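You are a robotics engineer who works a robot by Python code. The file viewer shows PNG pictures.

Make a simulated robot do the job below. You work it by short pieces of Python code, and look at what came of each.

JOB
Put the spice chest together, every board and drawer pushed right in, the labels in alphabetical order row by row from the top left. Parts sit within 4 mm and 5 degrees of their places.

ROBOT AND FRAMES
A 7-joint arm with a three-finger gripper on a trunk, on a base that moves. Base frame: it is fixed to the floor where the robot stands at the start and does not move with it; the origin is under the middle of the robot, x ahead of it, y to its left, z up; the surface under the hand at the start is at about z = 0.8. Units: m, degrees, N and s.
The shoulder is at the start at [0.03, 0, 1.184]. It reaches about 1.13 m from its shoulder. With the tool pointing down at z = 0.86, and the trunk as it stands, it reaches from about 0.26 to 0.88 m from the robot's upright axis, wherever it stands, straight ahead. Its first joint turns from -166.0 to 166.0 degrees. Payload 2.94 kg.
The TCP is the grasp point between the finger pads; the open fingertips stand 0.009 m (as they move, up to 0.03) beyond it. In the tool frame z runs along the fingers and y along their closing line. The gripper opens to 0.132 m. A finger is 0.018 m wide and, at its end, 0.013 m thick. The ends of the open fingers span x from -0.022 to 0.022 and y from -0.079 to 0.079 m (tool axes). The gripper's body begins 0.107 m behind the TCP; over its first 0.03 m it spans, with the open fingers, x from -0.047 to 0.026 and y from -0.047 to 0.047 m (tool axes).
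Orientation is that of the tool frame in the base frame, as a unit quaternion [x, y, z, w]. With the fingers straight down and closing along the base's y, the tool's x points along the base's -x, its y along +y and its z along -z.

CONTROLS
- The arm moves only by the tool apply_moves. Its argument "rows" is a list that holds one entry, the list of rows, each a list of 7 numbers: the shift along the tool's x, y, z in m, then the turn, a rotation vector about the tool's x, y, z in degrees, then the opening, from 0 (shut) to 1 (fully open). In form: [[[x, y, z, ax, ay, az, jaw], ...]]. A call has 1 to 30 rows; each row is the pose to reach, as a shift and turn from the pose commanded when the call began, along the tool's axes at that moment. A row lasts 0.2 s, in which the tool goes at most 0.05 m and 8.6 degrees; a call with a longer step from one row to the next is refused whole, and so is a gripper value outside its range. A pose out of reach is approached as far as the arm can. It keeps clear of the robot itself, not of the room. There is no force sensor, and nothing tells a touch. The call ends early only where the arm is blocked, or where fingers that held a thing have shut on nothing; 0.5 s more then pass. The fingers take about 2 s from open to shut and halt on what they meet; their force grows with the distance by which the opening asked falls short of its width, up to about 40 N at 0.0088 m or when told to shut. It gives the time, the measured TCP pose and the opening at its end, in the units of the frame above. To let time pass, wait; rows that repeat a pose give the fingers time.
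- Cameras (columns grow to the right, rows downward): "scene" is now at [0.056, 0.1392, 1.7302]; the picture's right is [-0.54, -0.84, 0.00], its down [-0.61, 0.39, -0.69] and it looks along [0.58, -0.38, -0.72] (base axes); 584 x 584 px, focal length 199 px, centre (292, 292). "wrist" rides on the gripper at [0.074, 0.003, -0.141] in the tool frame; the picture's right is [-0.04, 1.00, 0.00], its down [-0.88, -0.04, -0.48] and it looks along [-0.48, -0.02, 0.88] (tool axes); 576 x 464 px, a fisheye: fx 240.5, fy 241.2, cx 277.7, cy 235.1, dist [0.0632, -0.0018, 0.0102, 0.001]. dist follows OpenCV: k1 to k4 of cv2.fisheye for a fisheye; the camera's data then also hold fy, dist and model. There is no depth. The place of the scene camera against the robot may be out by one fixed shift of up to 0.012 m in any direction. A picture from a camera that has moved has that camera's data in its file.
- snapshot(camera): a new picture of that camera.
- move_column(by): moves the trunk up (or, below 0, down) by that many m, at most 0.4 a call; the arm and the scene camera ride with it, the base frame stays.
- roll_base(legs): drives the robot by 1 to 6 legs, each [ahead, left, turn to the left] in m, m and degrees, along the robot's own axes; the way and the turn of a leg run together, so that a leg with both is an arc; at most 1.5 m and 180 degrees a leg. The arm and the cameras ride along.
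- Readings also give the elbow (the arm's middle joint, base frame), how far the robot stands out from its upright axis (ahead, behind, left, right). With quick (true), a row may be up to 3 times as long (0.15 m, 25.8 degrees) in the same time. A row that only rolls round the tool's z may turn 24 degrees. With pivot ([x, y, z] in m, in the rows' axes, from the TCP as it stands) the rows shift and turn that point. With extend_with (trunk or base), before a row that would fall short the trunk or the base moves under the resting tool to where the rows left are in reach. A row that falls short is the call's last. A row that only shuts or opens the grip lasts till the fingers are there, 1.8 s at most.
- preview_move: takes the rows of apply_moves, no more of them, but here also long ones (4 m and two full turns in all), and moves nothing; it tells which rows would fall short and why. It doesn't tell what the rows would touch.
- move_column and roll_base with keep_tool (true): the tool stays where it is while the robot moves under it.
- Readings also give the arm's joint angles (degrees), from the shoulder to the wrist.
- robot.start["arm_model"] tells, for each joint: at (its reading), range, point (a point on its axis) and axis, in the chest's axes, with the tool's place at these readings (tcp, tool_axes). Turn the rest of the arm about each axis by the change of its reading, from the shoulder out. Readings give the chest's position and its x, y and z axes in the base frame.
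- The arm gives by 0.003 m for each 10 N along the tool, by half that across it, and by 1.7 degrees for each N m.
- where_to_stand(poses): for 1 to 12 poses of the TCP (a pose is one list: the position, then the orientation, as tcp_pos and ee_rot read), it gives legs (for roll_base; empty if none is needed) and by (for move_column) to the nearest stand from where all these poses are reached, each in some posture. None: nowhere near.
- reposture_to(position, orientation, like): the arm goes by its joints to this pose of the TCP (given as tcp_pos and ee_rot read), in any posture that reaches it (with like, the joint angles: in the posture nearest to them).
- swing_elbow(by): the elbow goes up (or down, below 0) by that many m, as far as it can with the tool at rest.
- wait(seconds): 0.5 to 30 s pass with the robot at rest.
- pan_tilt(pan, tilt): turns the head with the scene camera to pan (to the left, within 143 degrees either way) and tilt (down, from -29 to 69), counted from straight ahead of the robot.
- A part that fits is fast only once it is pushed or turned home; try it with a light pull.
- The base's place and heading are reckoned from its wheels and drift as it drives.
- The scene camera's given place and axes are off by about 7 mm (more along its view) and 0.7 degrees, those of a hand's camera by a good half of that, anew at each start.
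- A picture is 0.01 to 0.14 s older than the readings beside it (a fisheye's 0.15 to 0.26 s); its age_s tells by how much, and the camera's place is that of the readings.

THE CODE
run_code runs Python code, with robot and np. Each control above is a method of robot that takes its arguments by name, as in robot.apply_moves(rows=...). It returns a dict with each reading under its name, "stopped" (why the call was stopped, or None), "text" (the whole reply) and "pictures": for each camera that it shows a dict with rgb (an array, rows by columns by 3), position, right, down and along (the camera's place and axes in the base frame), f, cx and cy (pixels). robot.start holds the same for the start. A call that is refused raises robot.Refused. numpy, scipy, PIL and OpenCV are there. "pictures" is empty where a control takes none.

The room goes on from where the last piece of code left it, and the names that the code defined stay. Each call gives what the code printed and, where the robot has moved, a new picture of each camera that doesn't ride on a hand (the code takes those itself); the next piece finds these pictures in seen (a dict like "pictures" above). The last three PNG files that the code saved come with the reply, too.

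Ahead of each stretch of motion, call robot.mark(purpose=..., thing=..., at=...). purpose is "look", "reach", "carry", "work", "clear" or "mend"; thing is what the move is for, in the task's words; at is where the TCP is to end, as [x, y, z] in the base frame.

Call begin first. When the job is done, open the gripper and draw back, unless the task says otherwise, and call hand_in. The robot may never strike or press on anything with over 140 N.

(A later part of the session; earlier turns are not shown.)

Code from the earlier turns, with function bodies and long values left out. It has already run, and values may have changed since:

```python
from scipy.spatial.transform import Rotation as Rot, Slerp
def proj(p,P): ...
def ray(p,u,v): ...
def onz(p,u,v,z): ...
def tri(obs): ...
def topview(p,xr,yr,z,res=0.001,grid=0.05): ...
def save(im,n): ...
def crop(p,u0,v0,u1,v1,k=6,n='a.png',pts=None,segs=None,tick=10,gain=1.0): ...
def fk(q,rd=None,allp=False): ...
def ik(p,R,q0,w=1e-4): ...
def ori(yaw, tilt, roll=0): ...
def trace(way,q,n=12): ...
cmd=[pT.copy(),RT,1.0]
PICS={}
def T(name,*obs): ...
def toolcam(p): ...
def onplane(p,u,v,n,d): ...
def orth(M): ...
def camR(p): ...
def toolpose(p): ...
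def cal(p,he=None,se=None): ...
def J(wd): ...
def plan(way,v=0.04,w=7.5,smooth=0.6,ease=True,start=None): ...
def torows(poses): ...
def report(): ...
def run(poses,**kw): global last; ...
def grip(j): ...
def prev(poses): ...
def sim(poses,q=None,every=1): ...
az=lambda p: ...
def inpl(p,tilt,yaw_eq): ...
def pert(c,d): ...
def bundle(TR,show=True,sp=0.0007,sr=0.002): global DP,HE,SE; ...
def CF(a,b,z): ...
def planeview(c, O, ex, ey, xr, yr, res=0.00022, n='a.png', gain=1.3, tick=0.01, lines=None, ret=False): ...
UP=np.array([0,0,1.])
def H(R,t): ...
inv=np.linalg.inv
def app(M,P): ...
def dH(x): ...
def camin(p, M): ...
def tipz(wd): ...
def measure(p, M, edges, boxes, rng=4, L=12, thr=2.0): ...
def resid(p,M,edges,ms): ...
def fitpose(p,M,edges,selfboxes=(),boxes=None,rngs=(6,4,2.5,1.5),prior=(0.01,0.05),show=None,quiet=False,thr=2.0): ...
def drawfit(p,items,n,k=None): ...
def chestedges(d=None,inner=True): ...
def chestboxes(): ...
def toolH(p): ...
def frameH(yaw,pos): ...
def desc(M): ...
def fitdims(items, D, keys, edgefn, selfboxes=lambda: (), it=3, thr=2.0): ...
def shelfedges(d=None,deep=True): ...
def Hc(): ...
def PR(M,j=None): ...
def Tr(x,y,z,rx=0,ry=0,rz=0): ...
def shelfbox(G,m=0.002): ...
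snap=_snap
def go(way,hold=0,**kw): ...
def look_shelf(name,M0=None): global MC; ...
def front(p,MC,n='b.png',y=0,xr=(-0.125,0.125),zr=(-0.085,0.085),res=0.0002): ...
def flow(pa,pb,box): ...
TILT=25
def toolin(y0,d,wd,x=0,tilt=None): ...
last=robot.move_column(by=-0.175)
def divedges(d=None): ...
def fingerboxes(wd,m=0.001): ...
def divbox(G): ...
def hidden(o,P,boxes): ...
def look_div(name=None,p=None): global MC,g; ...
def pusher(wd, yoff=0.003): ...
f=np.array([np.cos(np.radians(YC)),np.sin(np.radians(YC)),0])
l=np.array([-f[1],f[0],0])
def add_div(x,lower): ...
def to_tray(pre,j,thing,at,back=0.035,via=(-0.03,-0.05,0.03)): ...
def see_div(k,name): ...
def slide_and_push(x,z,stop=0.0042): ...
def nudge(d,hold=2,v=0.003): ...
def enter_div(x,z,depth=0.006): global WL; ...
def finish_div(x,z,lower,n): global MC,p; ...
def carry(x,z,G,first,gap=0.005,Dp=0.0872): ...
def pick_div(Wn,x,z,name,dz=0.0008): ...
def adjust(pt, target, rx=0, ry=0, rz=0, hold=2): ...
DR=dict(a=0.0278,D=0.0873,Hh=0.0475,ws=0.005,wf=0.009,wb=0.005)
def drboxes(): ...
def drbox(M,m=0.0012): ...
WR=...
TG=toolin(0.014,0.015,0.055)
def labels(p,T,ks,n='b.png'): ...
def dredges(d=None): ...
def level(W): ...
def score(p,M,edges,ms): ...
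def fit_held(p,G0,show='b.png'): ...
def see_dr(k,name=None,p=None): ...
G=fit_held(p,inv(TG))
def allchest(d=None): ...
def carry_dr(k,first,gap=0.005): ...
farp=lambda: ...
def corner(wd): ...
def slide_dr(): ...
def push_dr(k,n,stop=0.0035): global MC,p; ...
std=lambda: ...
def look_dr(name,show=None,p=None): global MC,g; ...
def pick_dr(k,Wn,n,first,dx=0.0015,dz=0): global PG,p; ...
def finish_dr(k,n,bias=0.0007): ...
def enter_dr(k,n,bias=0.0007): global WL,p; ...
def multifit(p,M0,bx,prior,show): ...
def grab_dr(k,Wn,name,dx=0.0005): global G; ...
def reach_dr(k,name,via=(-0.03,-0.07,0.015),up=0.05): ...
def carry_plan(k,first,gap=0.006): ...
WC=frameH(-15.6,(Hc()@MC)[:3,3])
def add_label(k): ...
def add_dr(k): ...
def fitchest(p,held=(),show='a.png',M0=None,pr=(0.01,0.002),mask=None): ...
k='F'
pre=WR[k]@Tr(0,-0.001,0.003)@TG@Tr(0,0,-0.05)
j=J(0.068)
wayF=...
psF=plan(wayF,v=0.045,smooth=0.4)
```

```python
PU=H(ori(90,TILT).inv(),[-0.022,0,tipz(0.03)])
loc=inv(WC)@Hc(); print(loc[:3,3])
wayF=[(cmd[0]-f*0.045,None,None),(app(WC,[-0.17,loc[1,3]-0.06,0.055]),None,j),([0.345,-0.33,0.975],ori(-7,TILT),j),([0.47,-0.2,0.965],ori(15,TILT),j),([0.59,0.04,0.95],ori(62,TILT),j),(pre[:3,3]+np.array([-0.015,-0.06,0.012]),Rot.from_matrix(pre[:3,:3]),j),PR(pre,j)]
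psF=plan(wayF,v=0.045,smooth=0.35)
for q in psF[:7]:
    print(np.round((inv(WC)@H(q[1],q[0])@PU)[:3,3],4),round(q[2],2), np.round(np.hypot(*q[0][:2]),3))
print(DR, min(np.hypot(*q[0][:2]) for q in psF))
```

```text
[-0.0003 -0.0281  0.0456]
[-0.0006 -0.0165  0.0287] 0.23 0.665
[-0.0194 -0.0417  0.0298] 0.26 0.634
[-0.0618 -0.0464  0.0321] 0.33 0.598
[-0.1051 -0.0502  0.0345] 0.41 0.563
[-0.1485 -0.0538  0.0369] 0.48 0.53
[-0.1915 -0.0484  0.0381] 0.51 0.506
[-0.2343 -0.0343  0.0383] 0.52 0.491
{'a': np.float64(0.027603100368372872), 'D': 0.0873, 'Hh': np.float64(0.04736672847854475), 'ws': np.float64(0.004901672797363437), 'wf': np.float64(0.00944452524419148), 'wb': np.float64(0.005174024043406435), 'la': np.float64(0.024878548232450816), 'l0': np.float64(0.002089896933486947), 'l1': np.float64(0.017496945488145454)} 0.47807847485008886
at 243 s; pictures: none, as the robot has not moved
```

```python
wayF=[(cmd[0]-f*0.06,None,None),(app(WC,[-0.17,loc[1,3]-0.065,0.055]),None,j),([0.345,-0.33,0.975],ori(-7,TILT),j),([0.47,-0.2,0.965],ori(15,TILT),j),([0.59,0.04,0.95],ori(62,TILT),j),(pre[:3,3]+np.array([-0.015,-0.06,0.012]),Rot.from_matrix(pre[:3,:3]),j),PR(pre,j)]
a0=[(cmd[0]-f*d,cmd[1],cmd[2]) for d in (0.015,0.04)]
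psF=a0+plan(wayF,v=0.045,smooth=0.35,start=a0[-1])
for q in psF[:6]:
    print(np.round((inv(WC)@H(q[1],q[0])@PU)[:3,3],4),round(q[2],2))
robot.mark(purpose='reach',thing='NUTMEG drawer',at=[float(v) for v in (WR['F']@TG)[:3,3]])
run(psF+[psF[-1]]*2)
Wn=see_dr('F','W69'); crop(PICS['W69'],0,0,576,464,2,'b.png',tick=50)
```

```text
[-0.0002 -0.011   0.0287] 0.23
[-0.0003 -0.036   0.0287] 0.23
[-0.0075 -0.0509  0.0291] 0.24
[-0.0465 -0.0573  0.0313] 0.31
[-0.0906 -0.0586  0.0337] 0.38
[-0.1348 -0.0599  0.0362] 0.46
t 249.9 stopped None tcp [0.6586, 0.2049, 0.9293] err mm [-0.2  0.2  2.8] deg [ 0.24  0.24 -0.05] w 0.0672 q [-8.1, 16.1, 27.5, 74.5, 28.8, 61.3, -95.9]
 drawer fit [282, 394, 250, 394, 252, 394, 213] n 68 med 0.2 pos [-0.0008 -0.0022 -0.0023] yaw 90.21 pitch 0.60 roll -0.07
 lateral [216, 286, 394, 394, 394, 297, 223] pos [-0.0007 -0.0022 -0.0023] yaw 90.21 pitch 0.60 roll -0.06
F pos [0.6581 0.2228 0.8647] yaw 90.31 pitch 0.60 roll -0.06
at 250 s; pictures: scene, a.png, b.png
```

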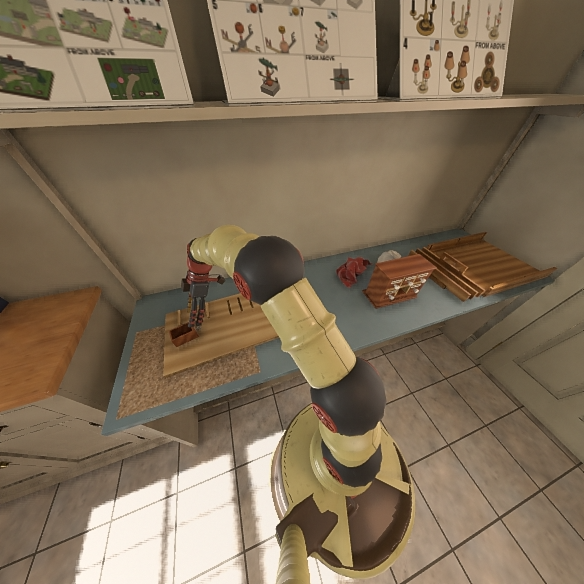

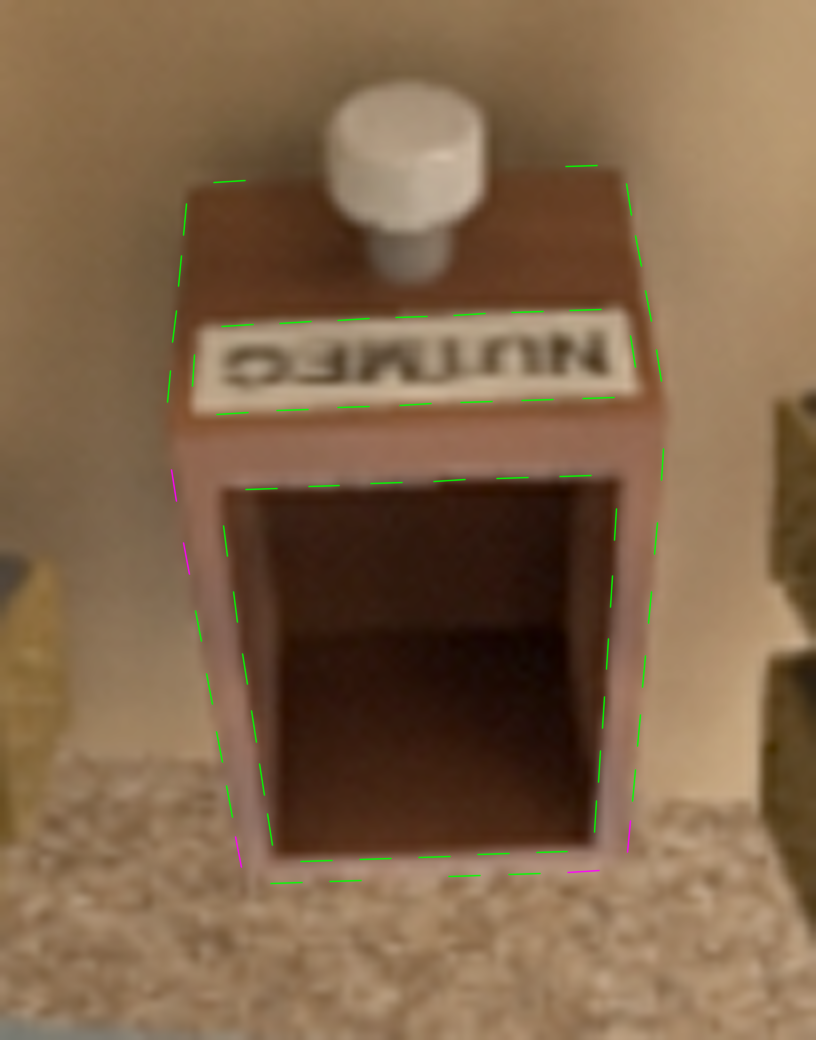

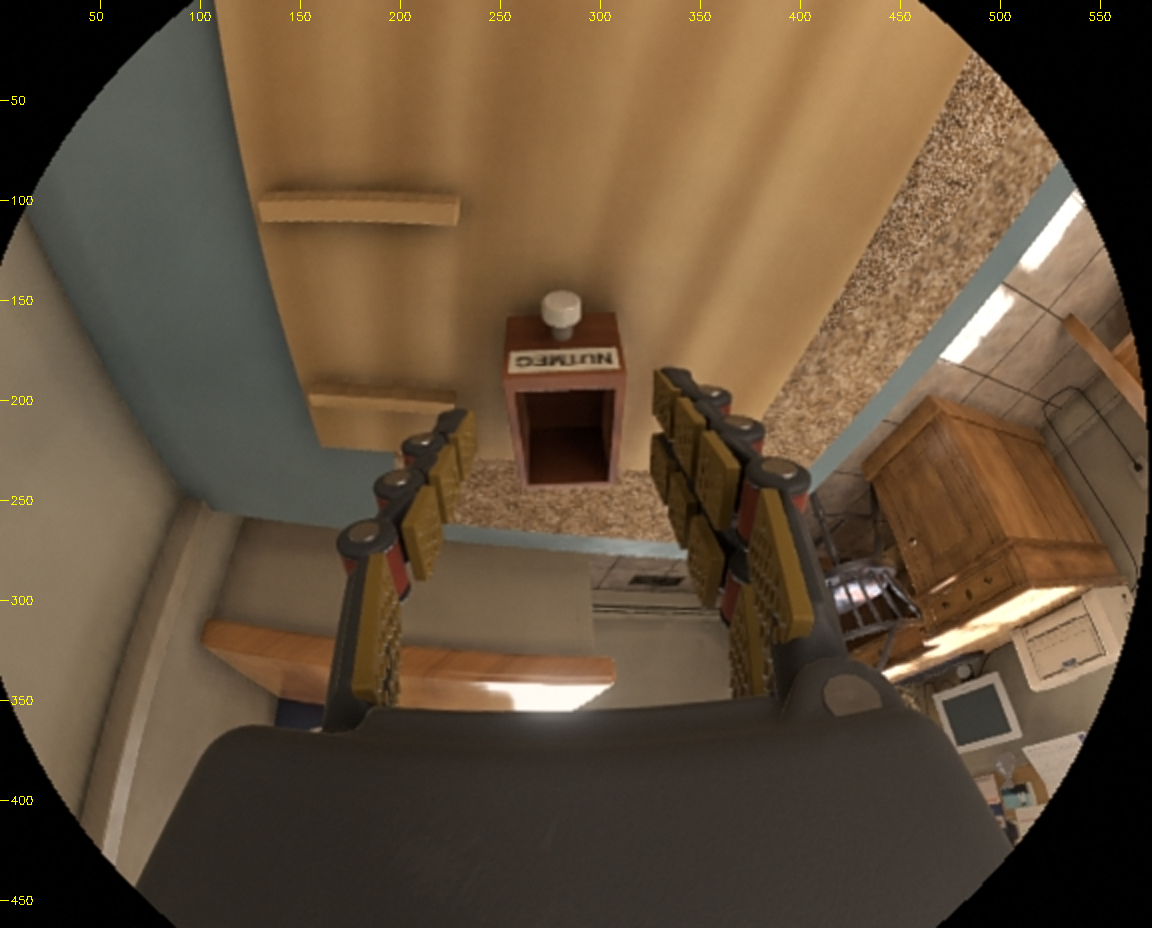

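```python
PG=grab_dr('F',Wn@Tr(0,-0.0005,0),'W70g',dx=0); d=TG@G
print(desc(d), last['width'])
z0=cmd[0][2]
first=[(cmd[0]+np.array([0,-0.004,0.035]),None,None),([0.585,0.05,0.925],ori(55,TILT),None),([0.47,-0.2,0.925],ori(15,TILT),None),([0.345,-0.33,0.925],ori(-7,TILT),None)]
print(np.round(app(WC,[-0.17,-0.046,0]),3))
psC,atC=carry_plan('F',first,gap=0.006)
sim(psC,every=2); prev(psC)
```

```text
t 251.0 stopped None tcp [0.6573, 0.2247, 0.8749] err mm [-0.7  0.6 -1. ] deg [ 0.14  0.3  -0.16] w 0.0672 q [-9.9, 18.2, 30.2, 75.2, 30.5, 55.9, -97.5]
t 252.2 stopped None tcp [0.6574, 0.2252, 0.8754] err mm [-0.6  1.1 -0.5] deg [ 0.14  0.3  -0.16] w 0.0564 q [-9.9, 18.2, 30.1, 75.1, 30.4, 56.0, -97.3]
 drawer fit [241, 244, 476, 245, 476, 219, 476] n 80 med 0.17 pos [0.0003 0.0009 0.0024] yaw 90.04 pitch 0.67 roll -0.17
 lateral [275, 348, 309, 476, 318, 354, 290] pos [0.0003 0.0009 0.0024] yaw 90.04 pitch 0.67 roll -0.17
pos [0.0003 0.0029 0.0009] yaw 90.04 pitch 0.67 roll -0.17 0.0564
[ 0.311 -0.448  0.92 ]
[0.658 0.221 0.895] [ -9.  18.  29.  74.  30.  58. -97.] 0.0
[0.633 0.163 0.916] [ -5.   9.  31.  83.  30.  53. -91.] 0.0
[0.604 0.094 0.921] [  1.   1.  33.  92.  31.  48. -85.] 0.0
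[0.572 0.022 0.925] [  8.  -6.  34.  99.  32.  44. -80.] 0.0
[ 0.536 -0.056  0.925] [ 17. -11.  35. 105.  32.  41. -78.] 0.0
[ 0.5   -0.134  0.925] [ 27. -14.  35. 108.  32.  39. -75.] 0.0
[ 0.46  -0.209  0.925] [ 37. -16.  35. 110.  32.  38. -73.] 0.0
[ 0.401 -0.271  0.925] [ 47. -18.  35. 113.  32.  38. -74.] 0.0
[ 0.341 -0.332  0.925] [ 58. -19.  35. 113.  32.  39. -75.] 0.0
[ 0.274 -0.386  0.925] [ 70. -17.  36. 111.  33.  42. -81.] 0.0
[ 0.22  -0.447  0.925] [ 79. -12.  35. 105.  33.  45. -86.] 0.0
[ 0.198 -0.53   0.923] [ 84.  -1.  33.  94.  32.  49. -88.] 0.0
[ 0.192 -0.591  0.921] [ 85.   7.  31.  85.  31.  51. -87.] 0.0
[ 0.21  -0.596  0.921] [ 83.   8.  31.  84.  30.  51. -86.] 0.0
[ 0.219 -0.599  0.921] [ 82.   9.  31.  84.  30.  51. -85.] 0.0
[ 0.219 -0.599  0.921] [ 82.   9.  31.  84.  30.  51. -85.] 0.0
30 rows
every row is in reach
at 252 s; pictures: scene, b.png, c.png
```

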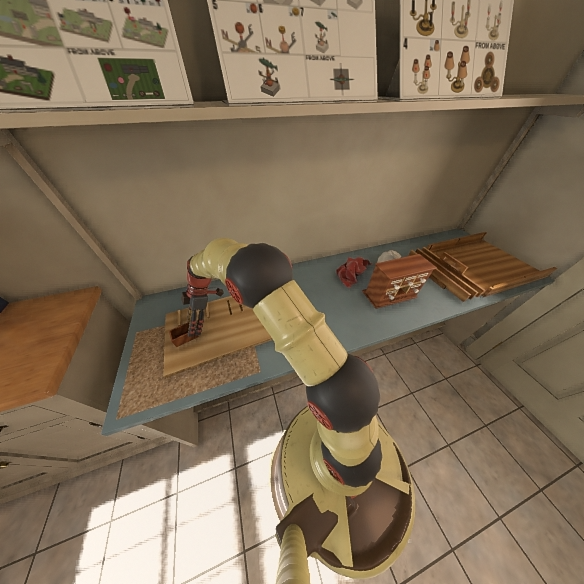

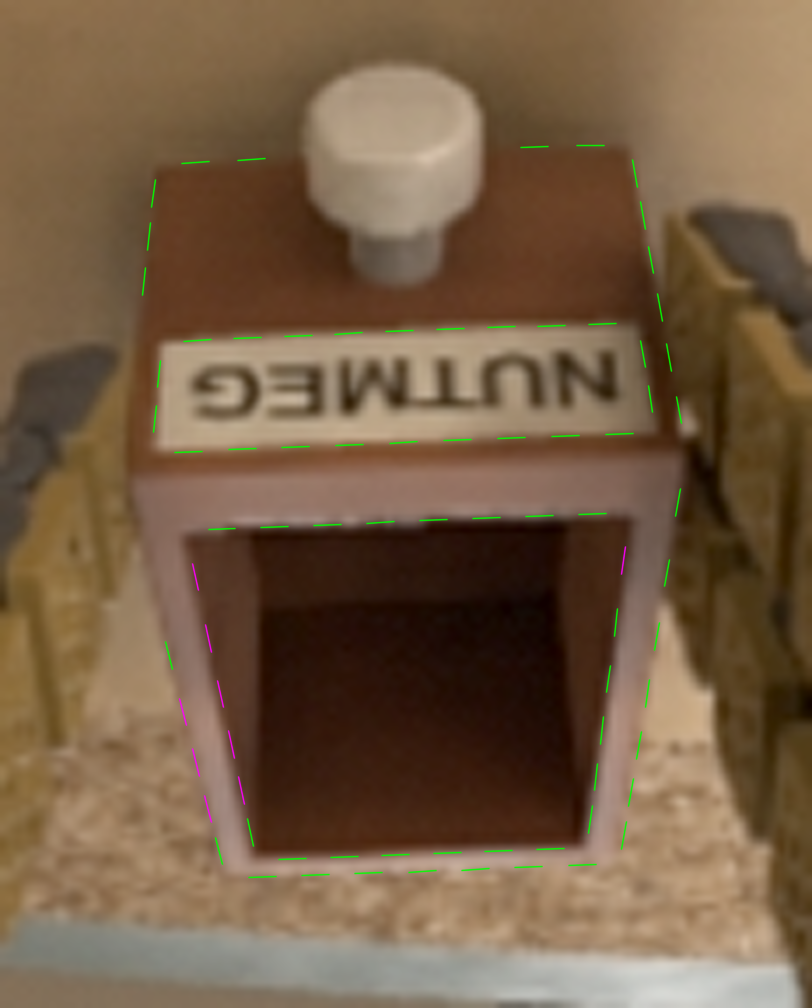

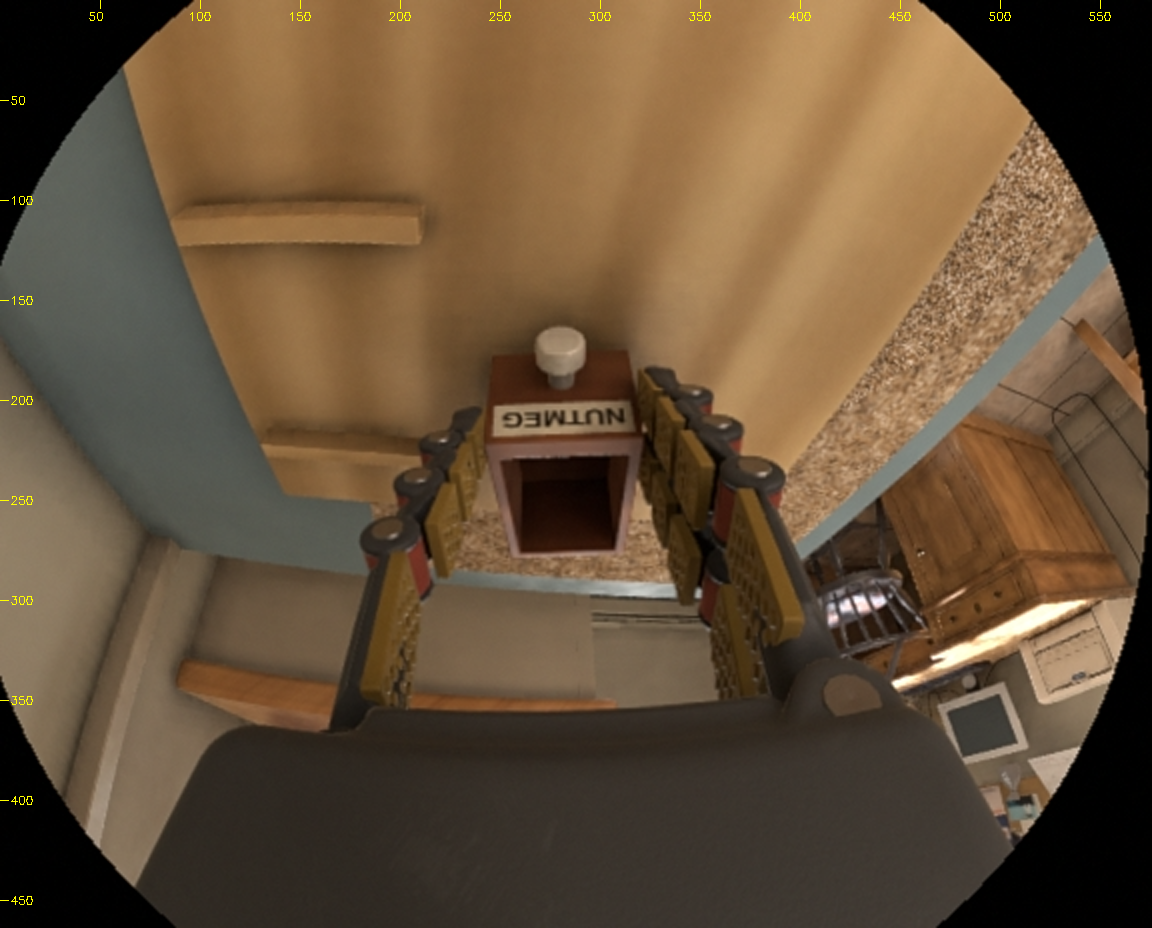

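```python
WC=frameH(-15.6,[0.3095,-0.6239,0.9194])
psC,atC=carry_plan('F',first,gap=0.006)
robot.mark(purpose='carry',thing='NUTMEG drawer',at=atC)
run(psC)
p=look_dr('W71')
```

```text
t 259.5 stopped None tcp [0.2182, -0.5997, 0.9187] err mm [-0.4 -1.2 -2.1] deg [0.34 0.19 0.2 ] w 0.0564 q [82.2, 7.2, 32.7, 83.3, 30.2, 50.5, -84.7]
 slip px [-0.155   0.0499]
chest/cmd [558, 558, 558, 558] 78 pos [ 0.3079 -0.6234  0.92  ] yaw -15.51 pitch 0.49 roll -0.09
far top pos [ 0.0003 -0.0044 -0.0084] yaw 89.91 pitch 0.21 roll 0.09
at 259 s; pictures: scene, a.png, b.png
```

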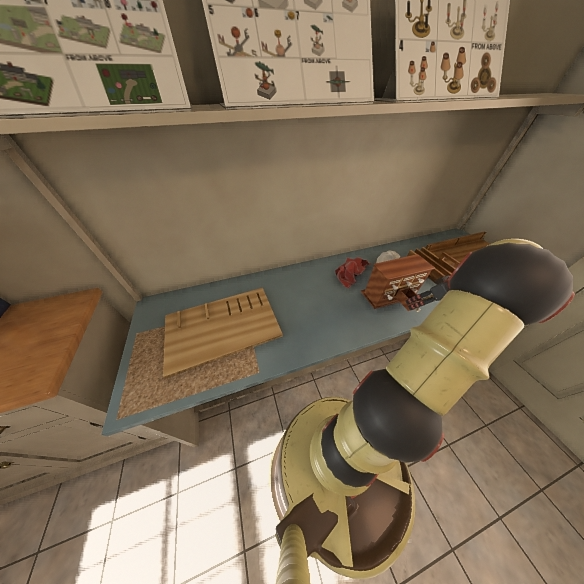

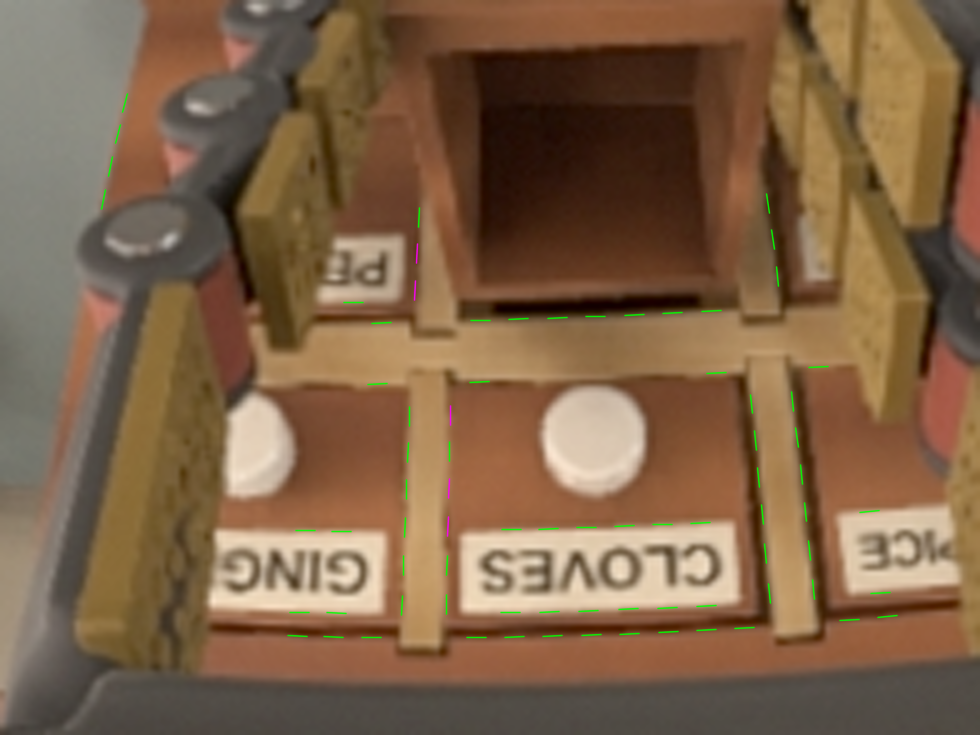

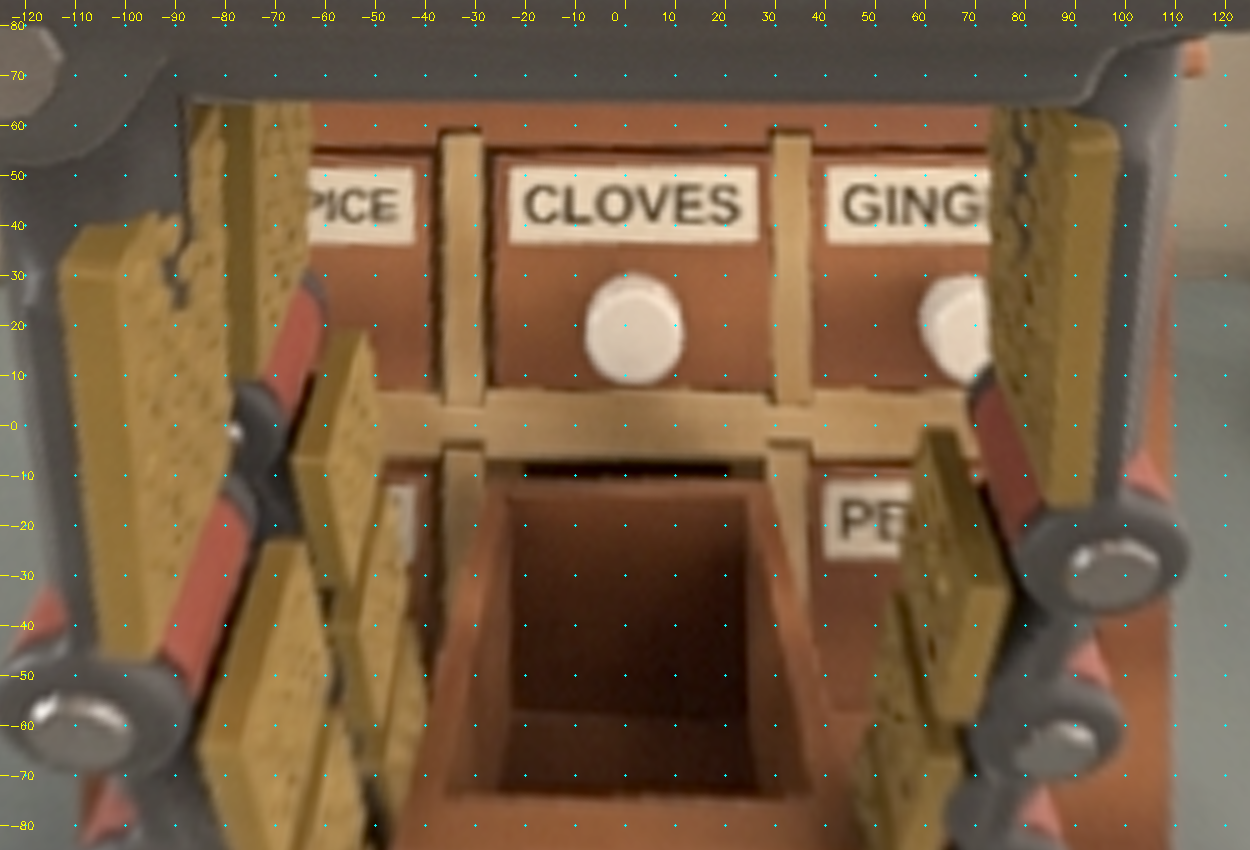

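```python
finish_dr('F','W72',bias=-0.0001)
print(cmd[0],last['tcp_pos'])
```

```text
t 260.7 stopped None tcp [0.2281, -0.6014, 0.9195] err mm [-0.1 -0.4 -1.6] deg [0.13 0.08 0.03] w 0.0564 q [81.3, 7.7, 32.5, 82.8, 30.0, 50.4, -83.7]
 slip px [-0.1606  0.038 ]
chest/cmd [474, 474, 293, 474] 67 pos [ 0.3091 -0.6246  0.9193] yaw -15.57 pitch 0.54 roll -0.11
far top pos [-0.0008  0.0041 -0.0074] yaw 89.96 pitch 0.16 roll 0.11
slide 0.048738633130919584 to depth 0.05280366441005656
t 262.2 stopped None tcp [0.2744, -0.6127, 0.9186] err mm [-0.7  1.5 -2.5] deg [ 0.11 -0.03  0.04] w 0.0564 q [77.2, 10.6, 31.5, 79.8, 29.6, 49.5, -79.3]
t 263.2 stopped None tcp [0.2737, -0.6129, 0.9187] err mm [-1.4  1.3 -2.4] deg [ 0.   -0.02  0.01] w 0.0661 q [77.2, 10.8, 31.4, 79.6, 29.5, 49.7, -79.2]
t 265.0 stopped None tcp [0.2291, -0.6042, 0.8986] err mm [-0.8 -1.5 -2.8] deg [ 0.16 -0.09  0.03] w 0.0301 q [81.3, 8.7, 33.7, 82.6, 31.2, 48.7, -85.3]
t 266.9 stopped None tcp [0.2787, -0.6163, 0.9] err mm [-3.4  1.  -1.4] deg [ 0.39 -0.01  0.07] w 0.0301 q [76.6, 12.3, 32.2, 79.0, 30.1, 48.0, -79.8]
chest/cmd [591, 591, 360, 591] 104 pos [ 0.3113 -0.6252  0.9185] yaw -15.52 pitch 0.41 roll -0.12
pusher pos [ 0.0002  0.0017 -0.034 ] yaw 89.88 pitch -0.42 roll 0.11
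[ 0.2821 -0.6173  0.9014] [0.2787, -0.6163, 0.9]
at 267 s; pictures: scene, a.png, b.png
```

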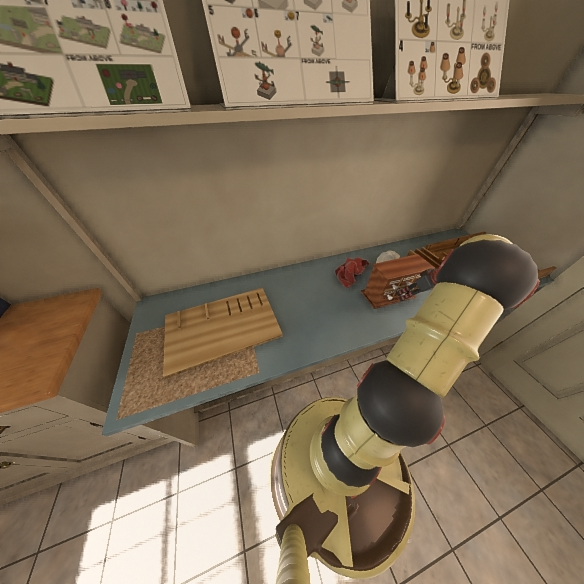

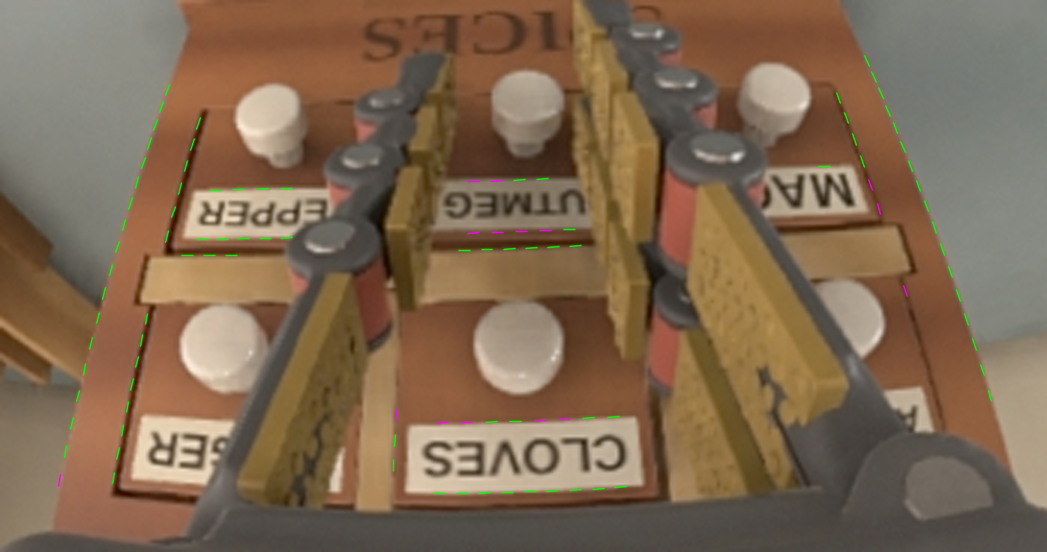

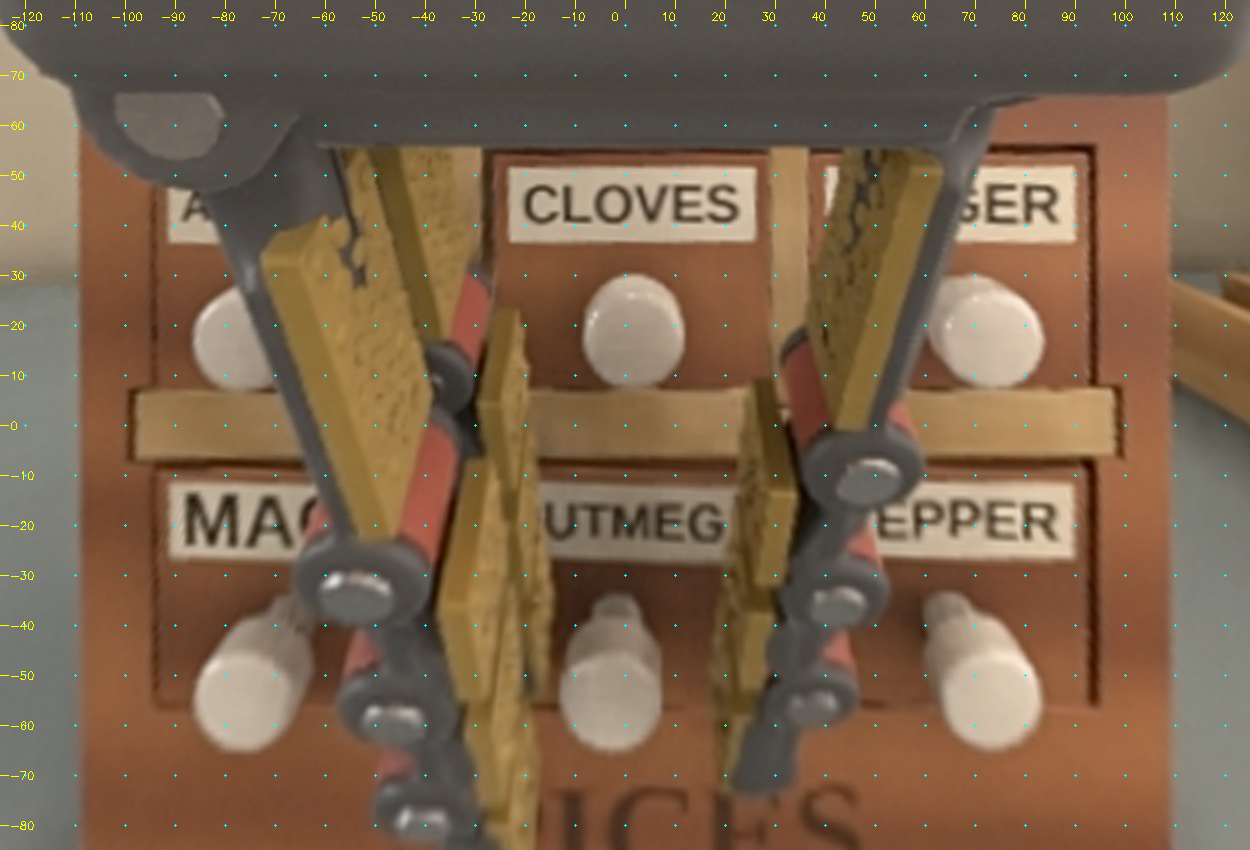

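```python
end=cmd[0]-f*0.125+UP*0.06
robot.mark(purpose='clear',thing='spice chest',at=end.tolist())
a0=[(cmd[0]-f*d,cmd[1],cmd[2]) for d in (0.012,0.034)]
b0=plan([(cmd[0]-f*0.055,None,None),(end,None,1.0)],v=0.018,smooth=0.4,start=a0[-1])
run(a0+b0+[b0[-1]]*2)
p=snap('W73'); MC=fitchest(p); front(p,MC); crop(p,0,0,576,464,2,'c.png',tick=50)
```

```text
t 269.5 stopped None tcp [0.1603, -0.5836, 0.9612] err mm [-1.5 -0.  -0.2] deg [ 0.43  0.1  -0.04] w 0.132 q [87.8, 2.8, 31.6, 85.1, 28.9, 56.2, -87.5]
chest/cmd [1102, 1104, 1104, 1102] 171 pos [ 0.3088 -0.6253  0.9195] yaw -15.47 pitch 0.46 roll -0.27
at 270 s; pictures: scene, a.png, b.png, c.png
```

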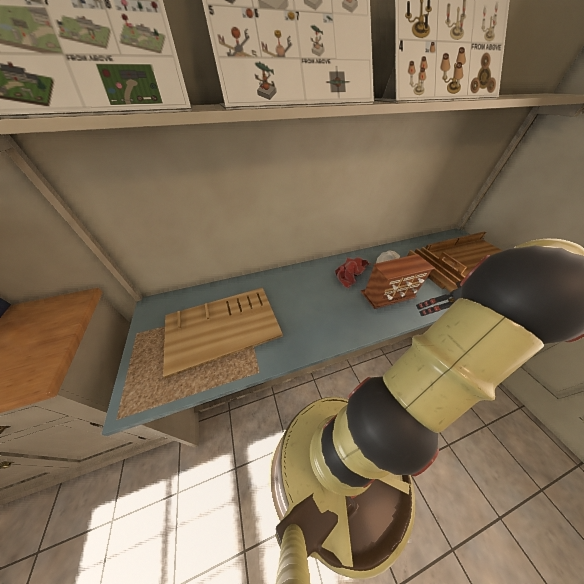

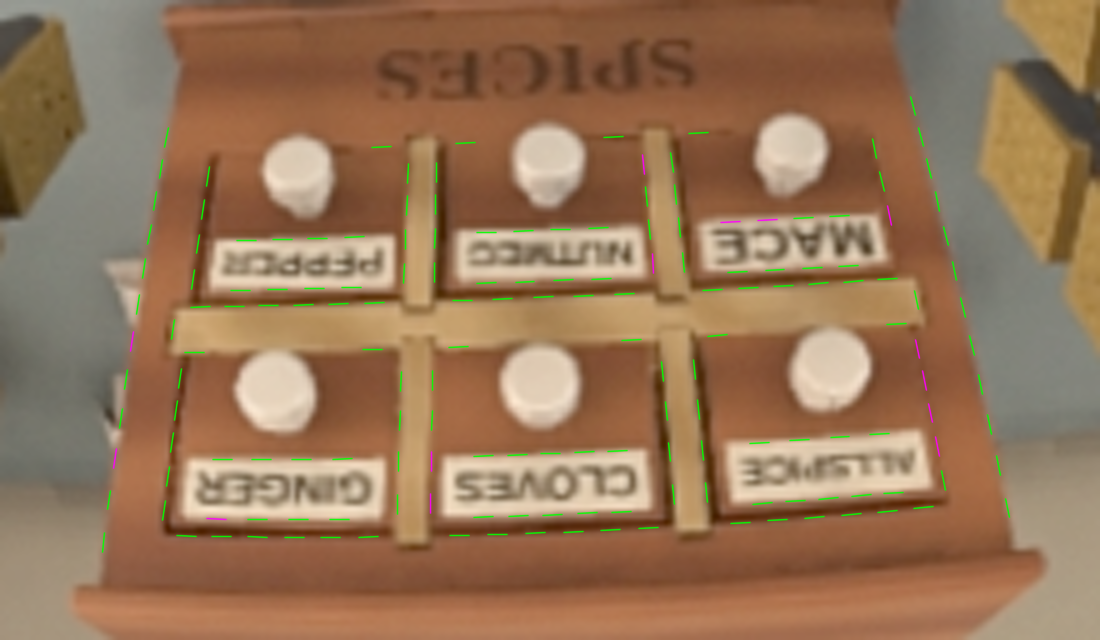

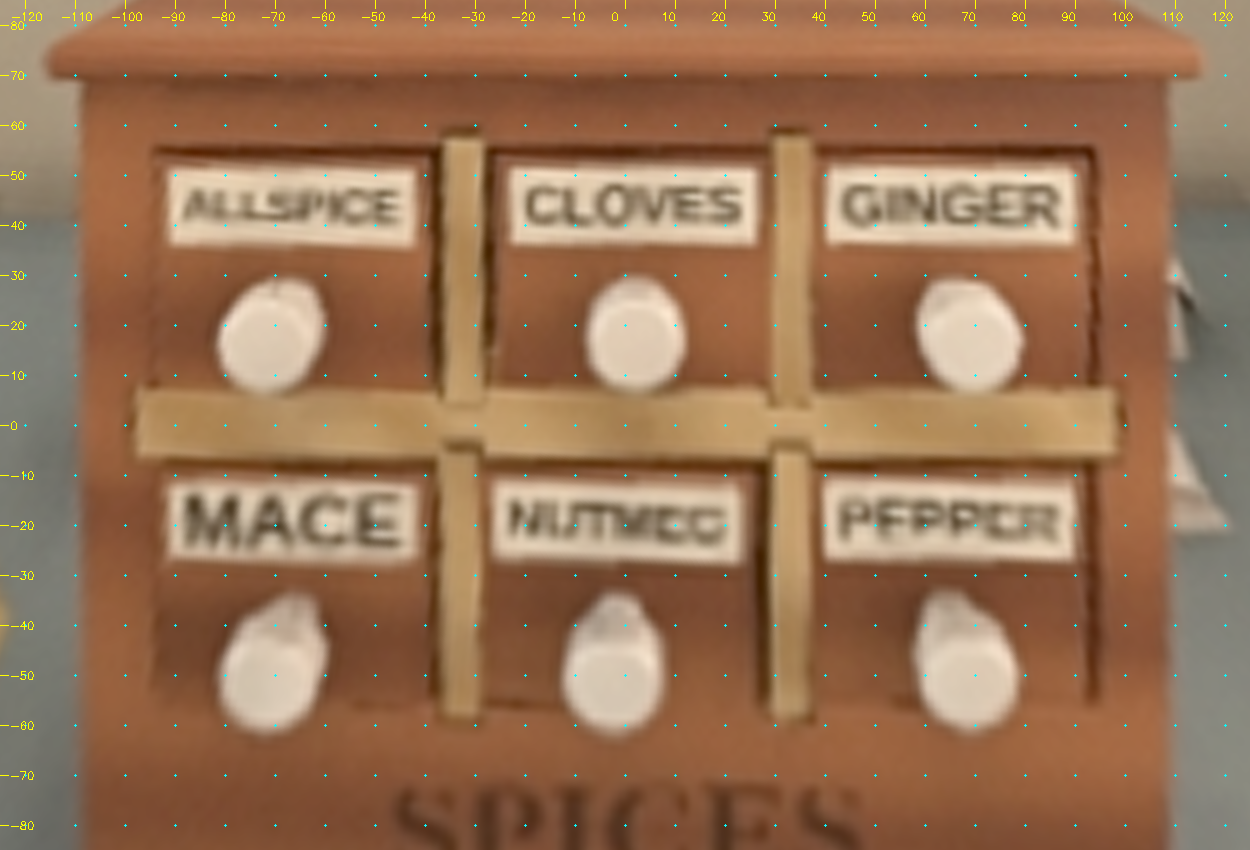

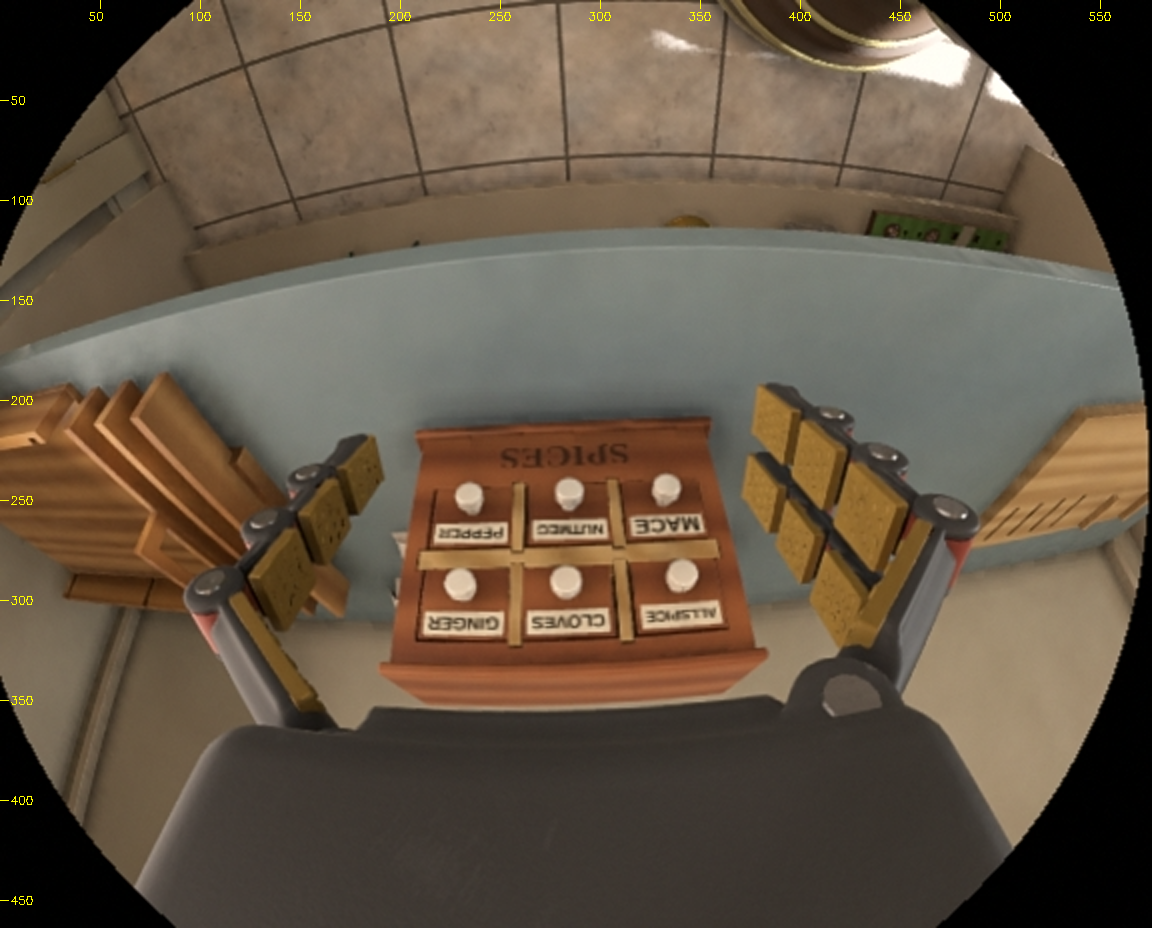

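```python
from PIL import Image
s0=robot.start['pictures']['scene']; s1=robot.snapshot(camera='scene')['pictures']['scene']
print(s0['position'],s0['along'],s1['position'],s1['along'])
ims=[Image.fromarray(np.asarray(s['rgb']).astype(np.uint8)).crop((90,200,570,440)).resize((1440,720),Image.LANCZOS) for s in (s0,s1)]
o=Image.new('RGB',(1440,1440)); o.paste(ims[0],(0,0)); o.paste(ims[1],(0,720)); o.save('cmp.png')
```

```text
[0.056  0.1392 1.7302] [ 0.5801 -0.3753 -0.7229] [0.0507 0.1345 1.5369] [ 0.5823 -0.3731 -0.7223]
at 270 s; pictures: cmp.png
```

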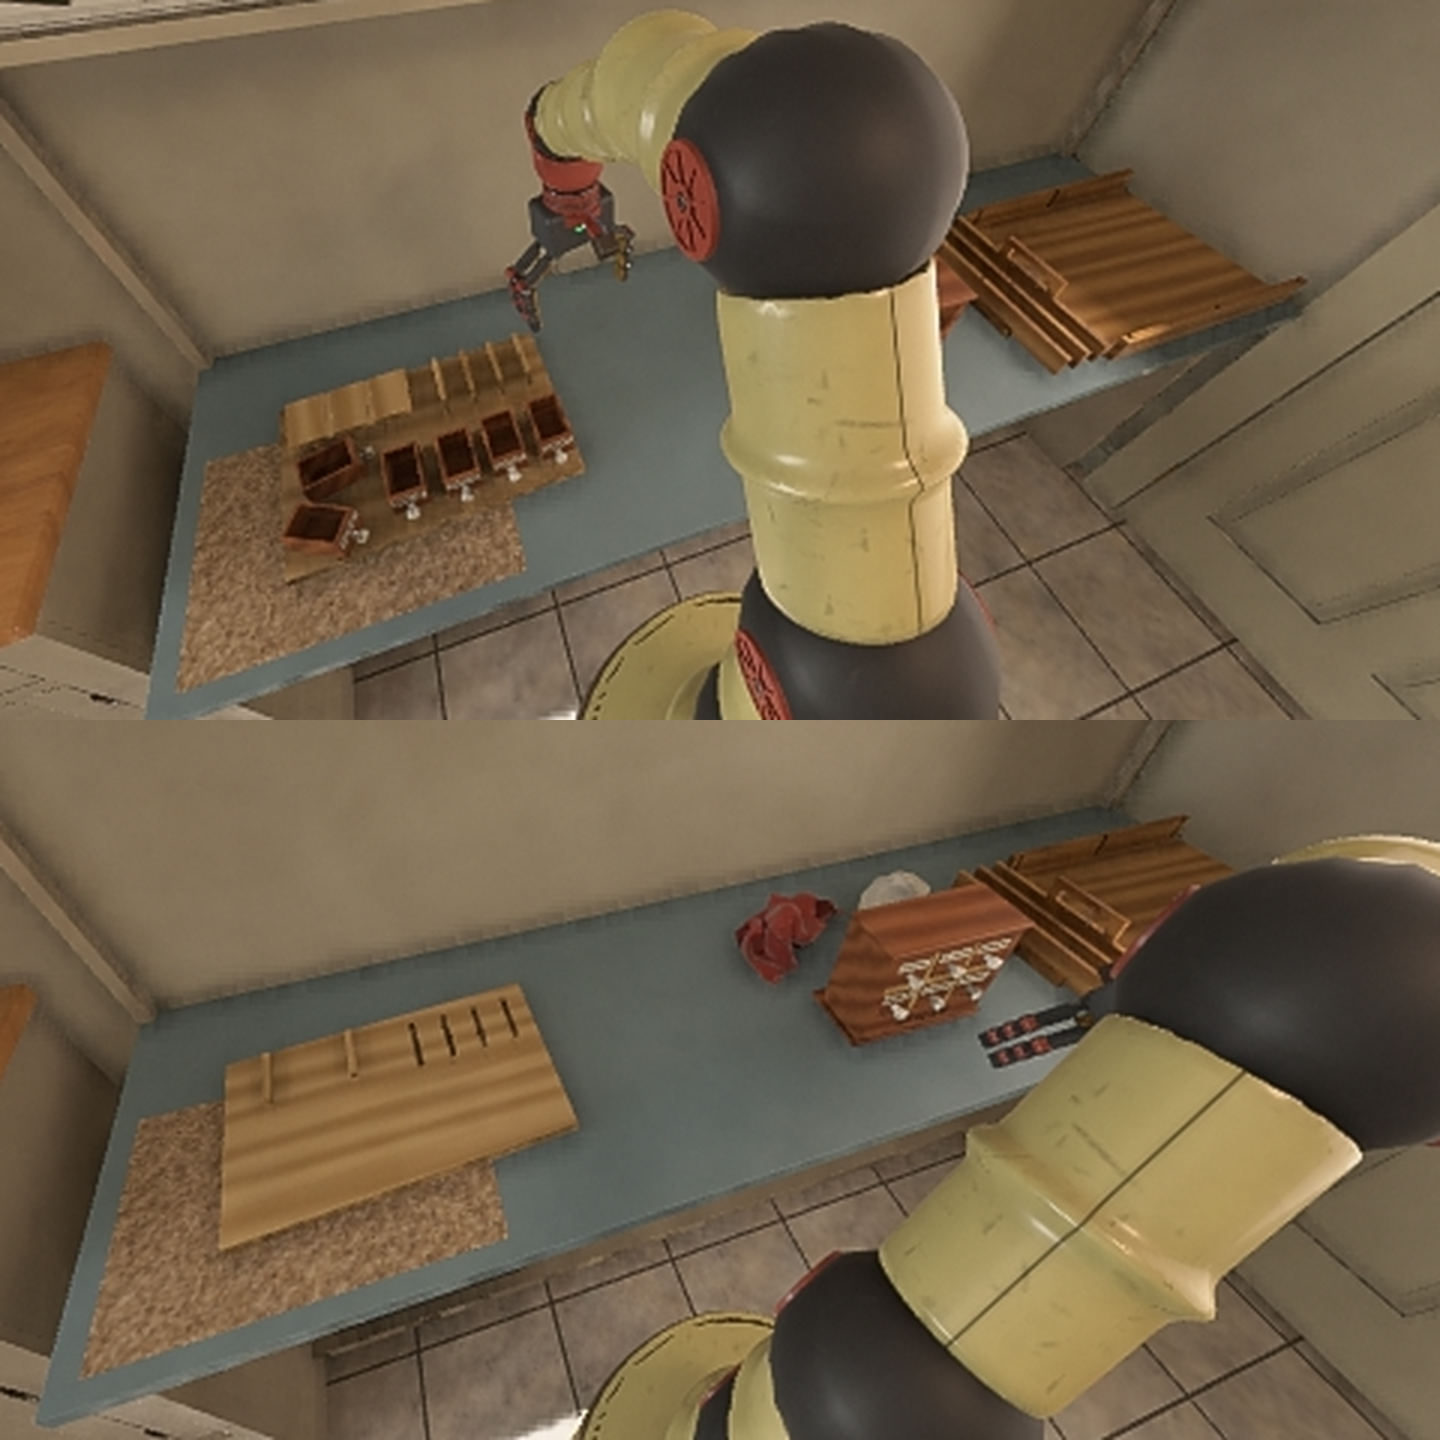

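Request:
hand_in()

```text
Handed in.
```

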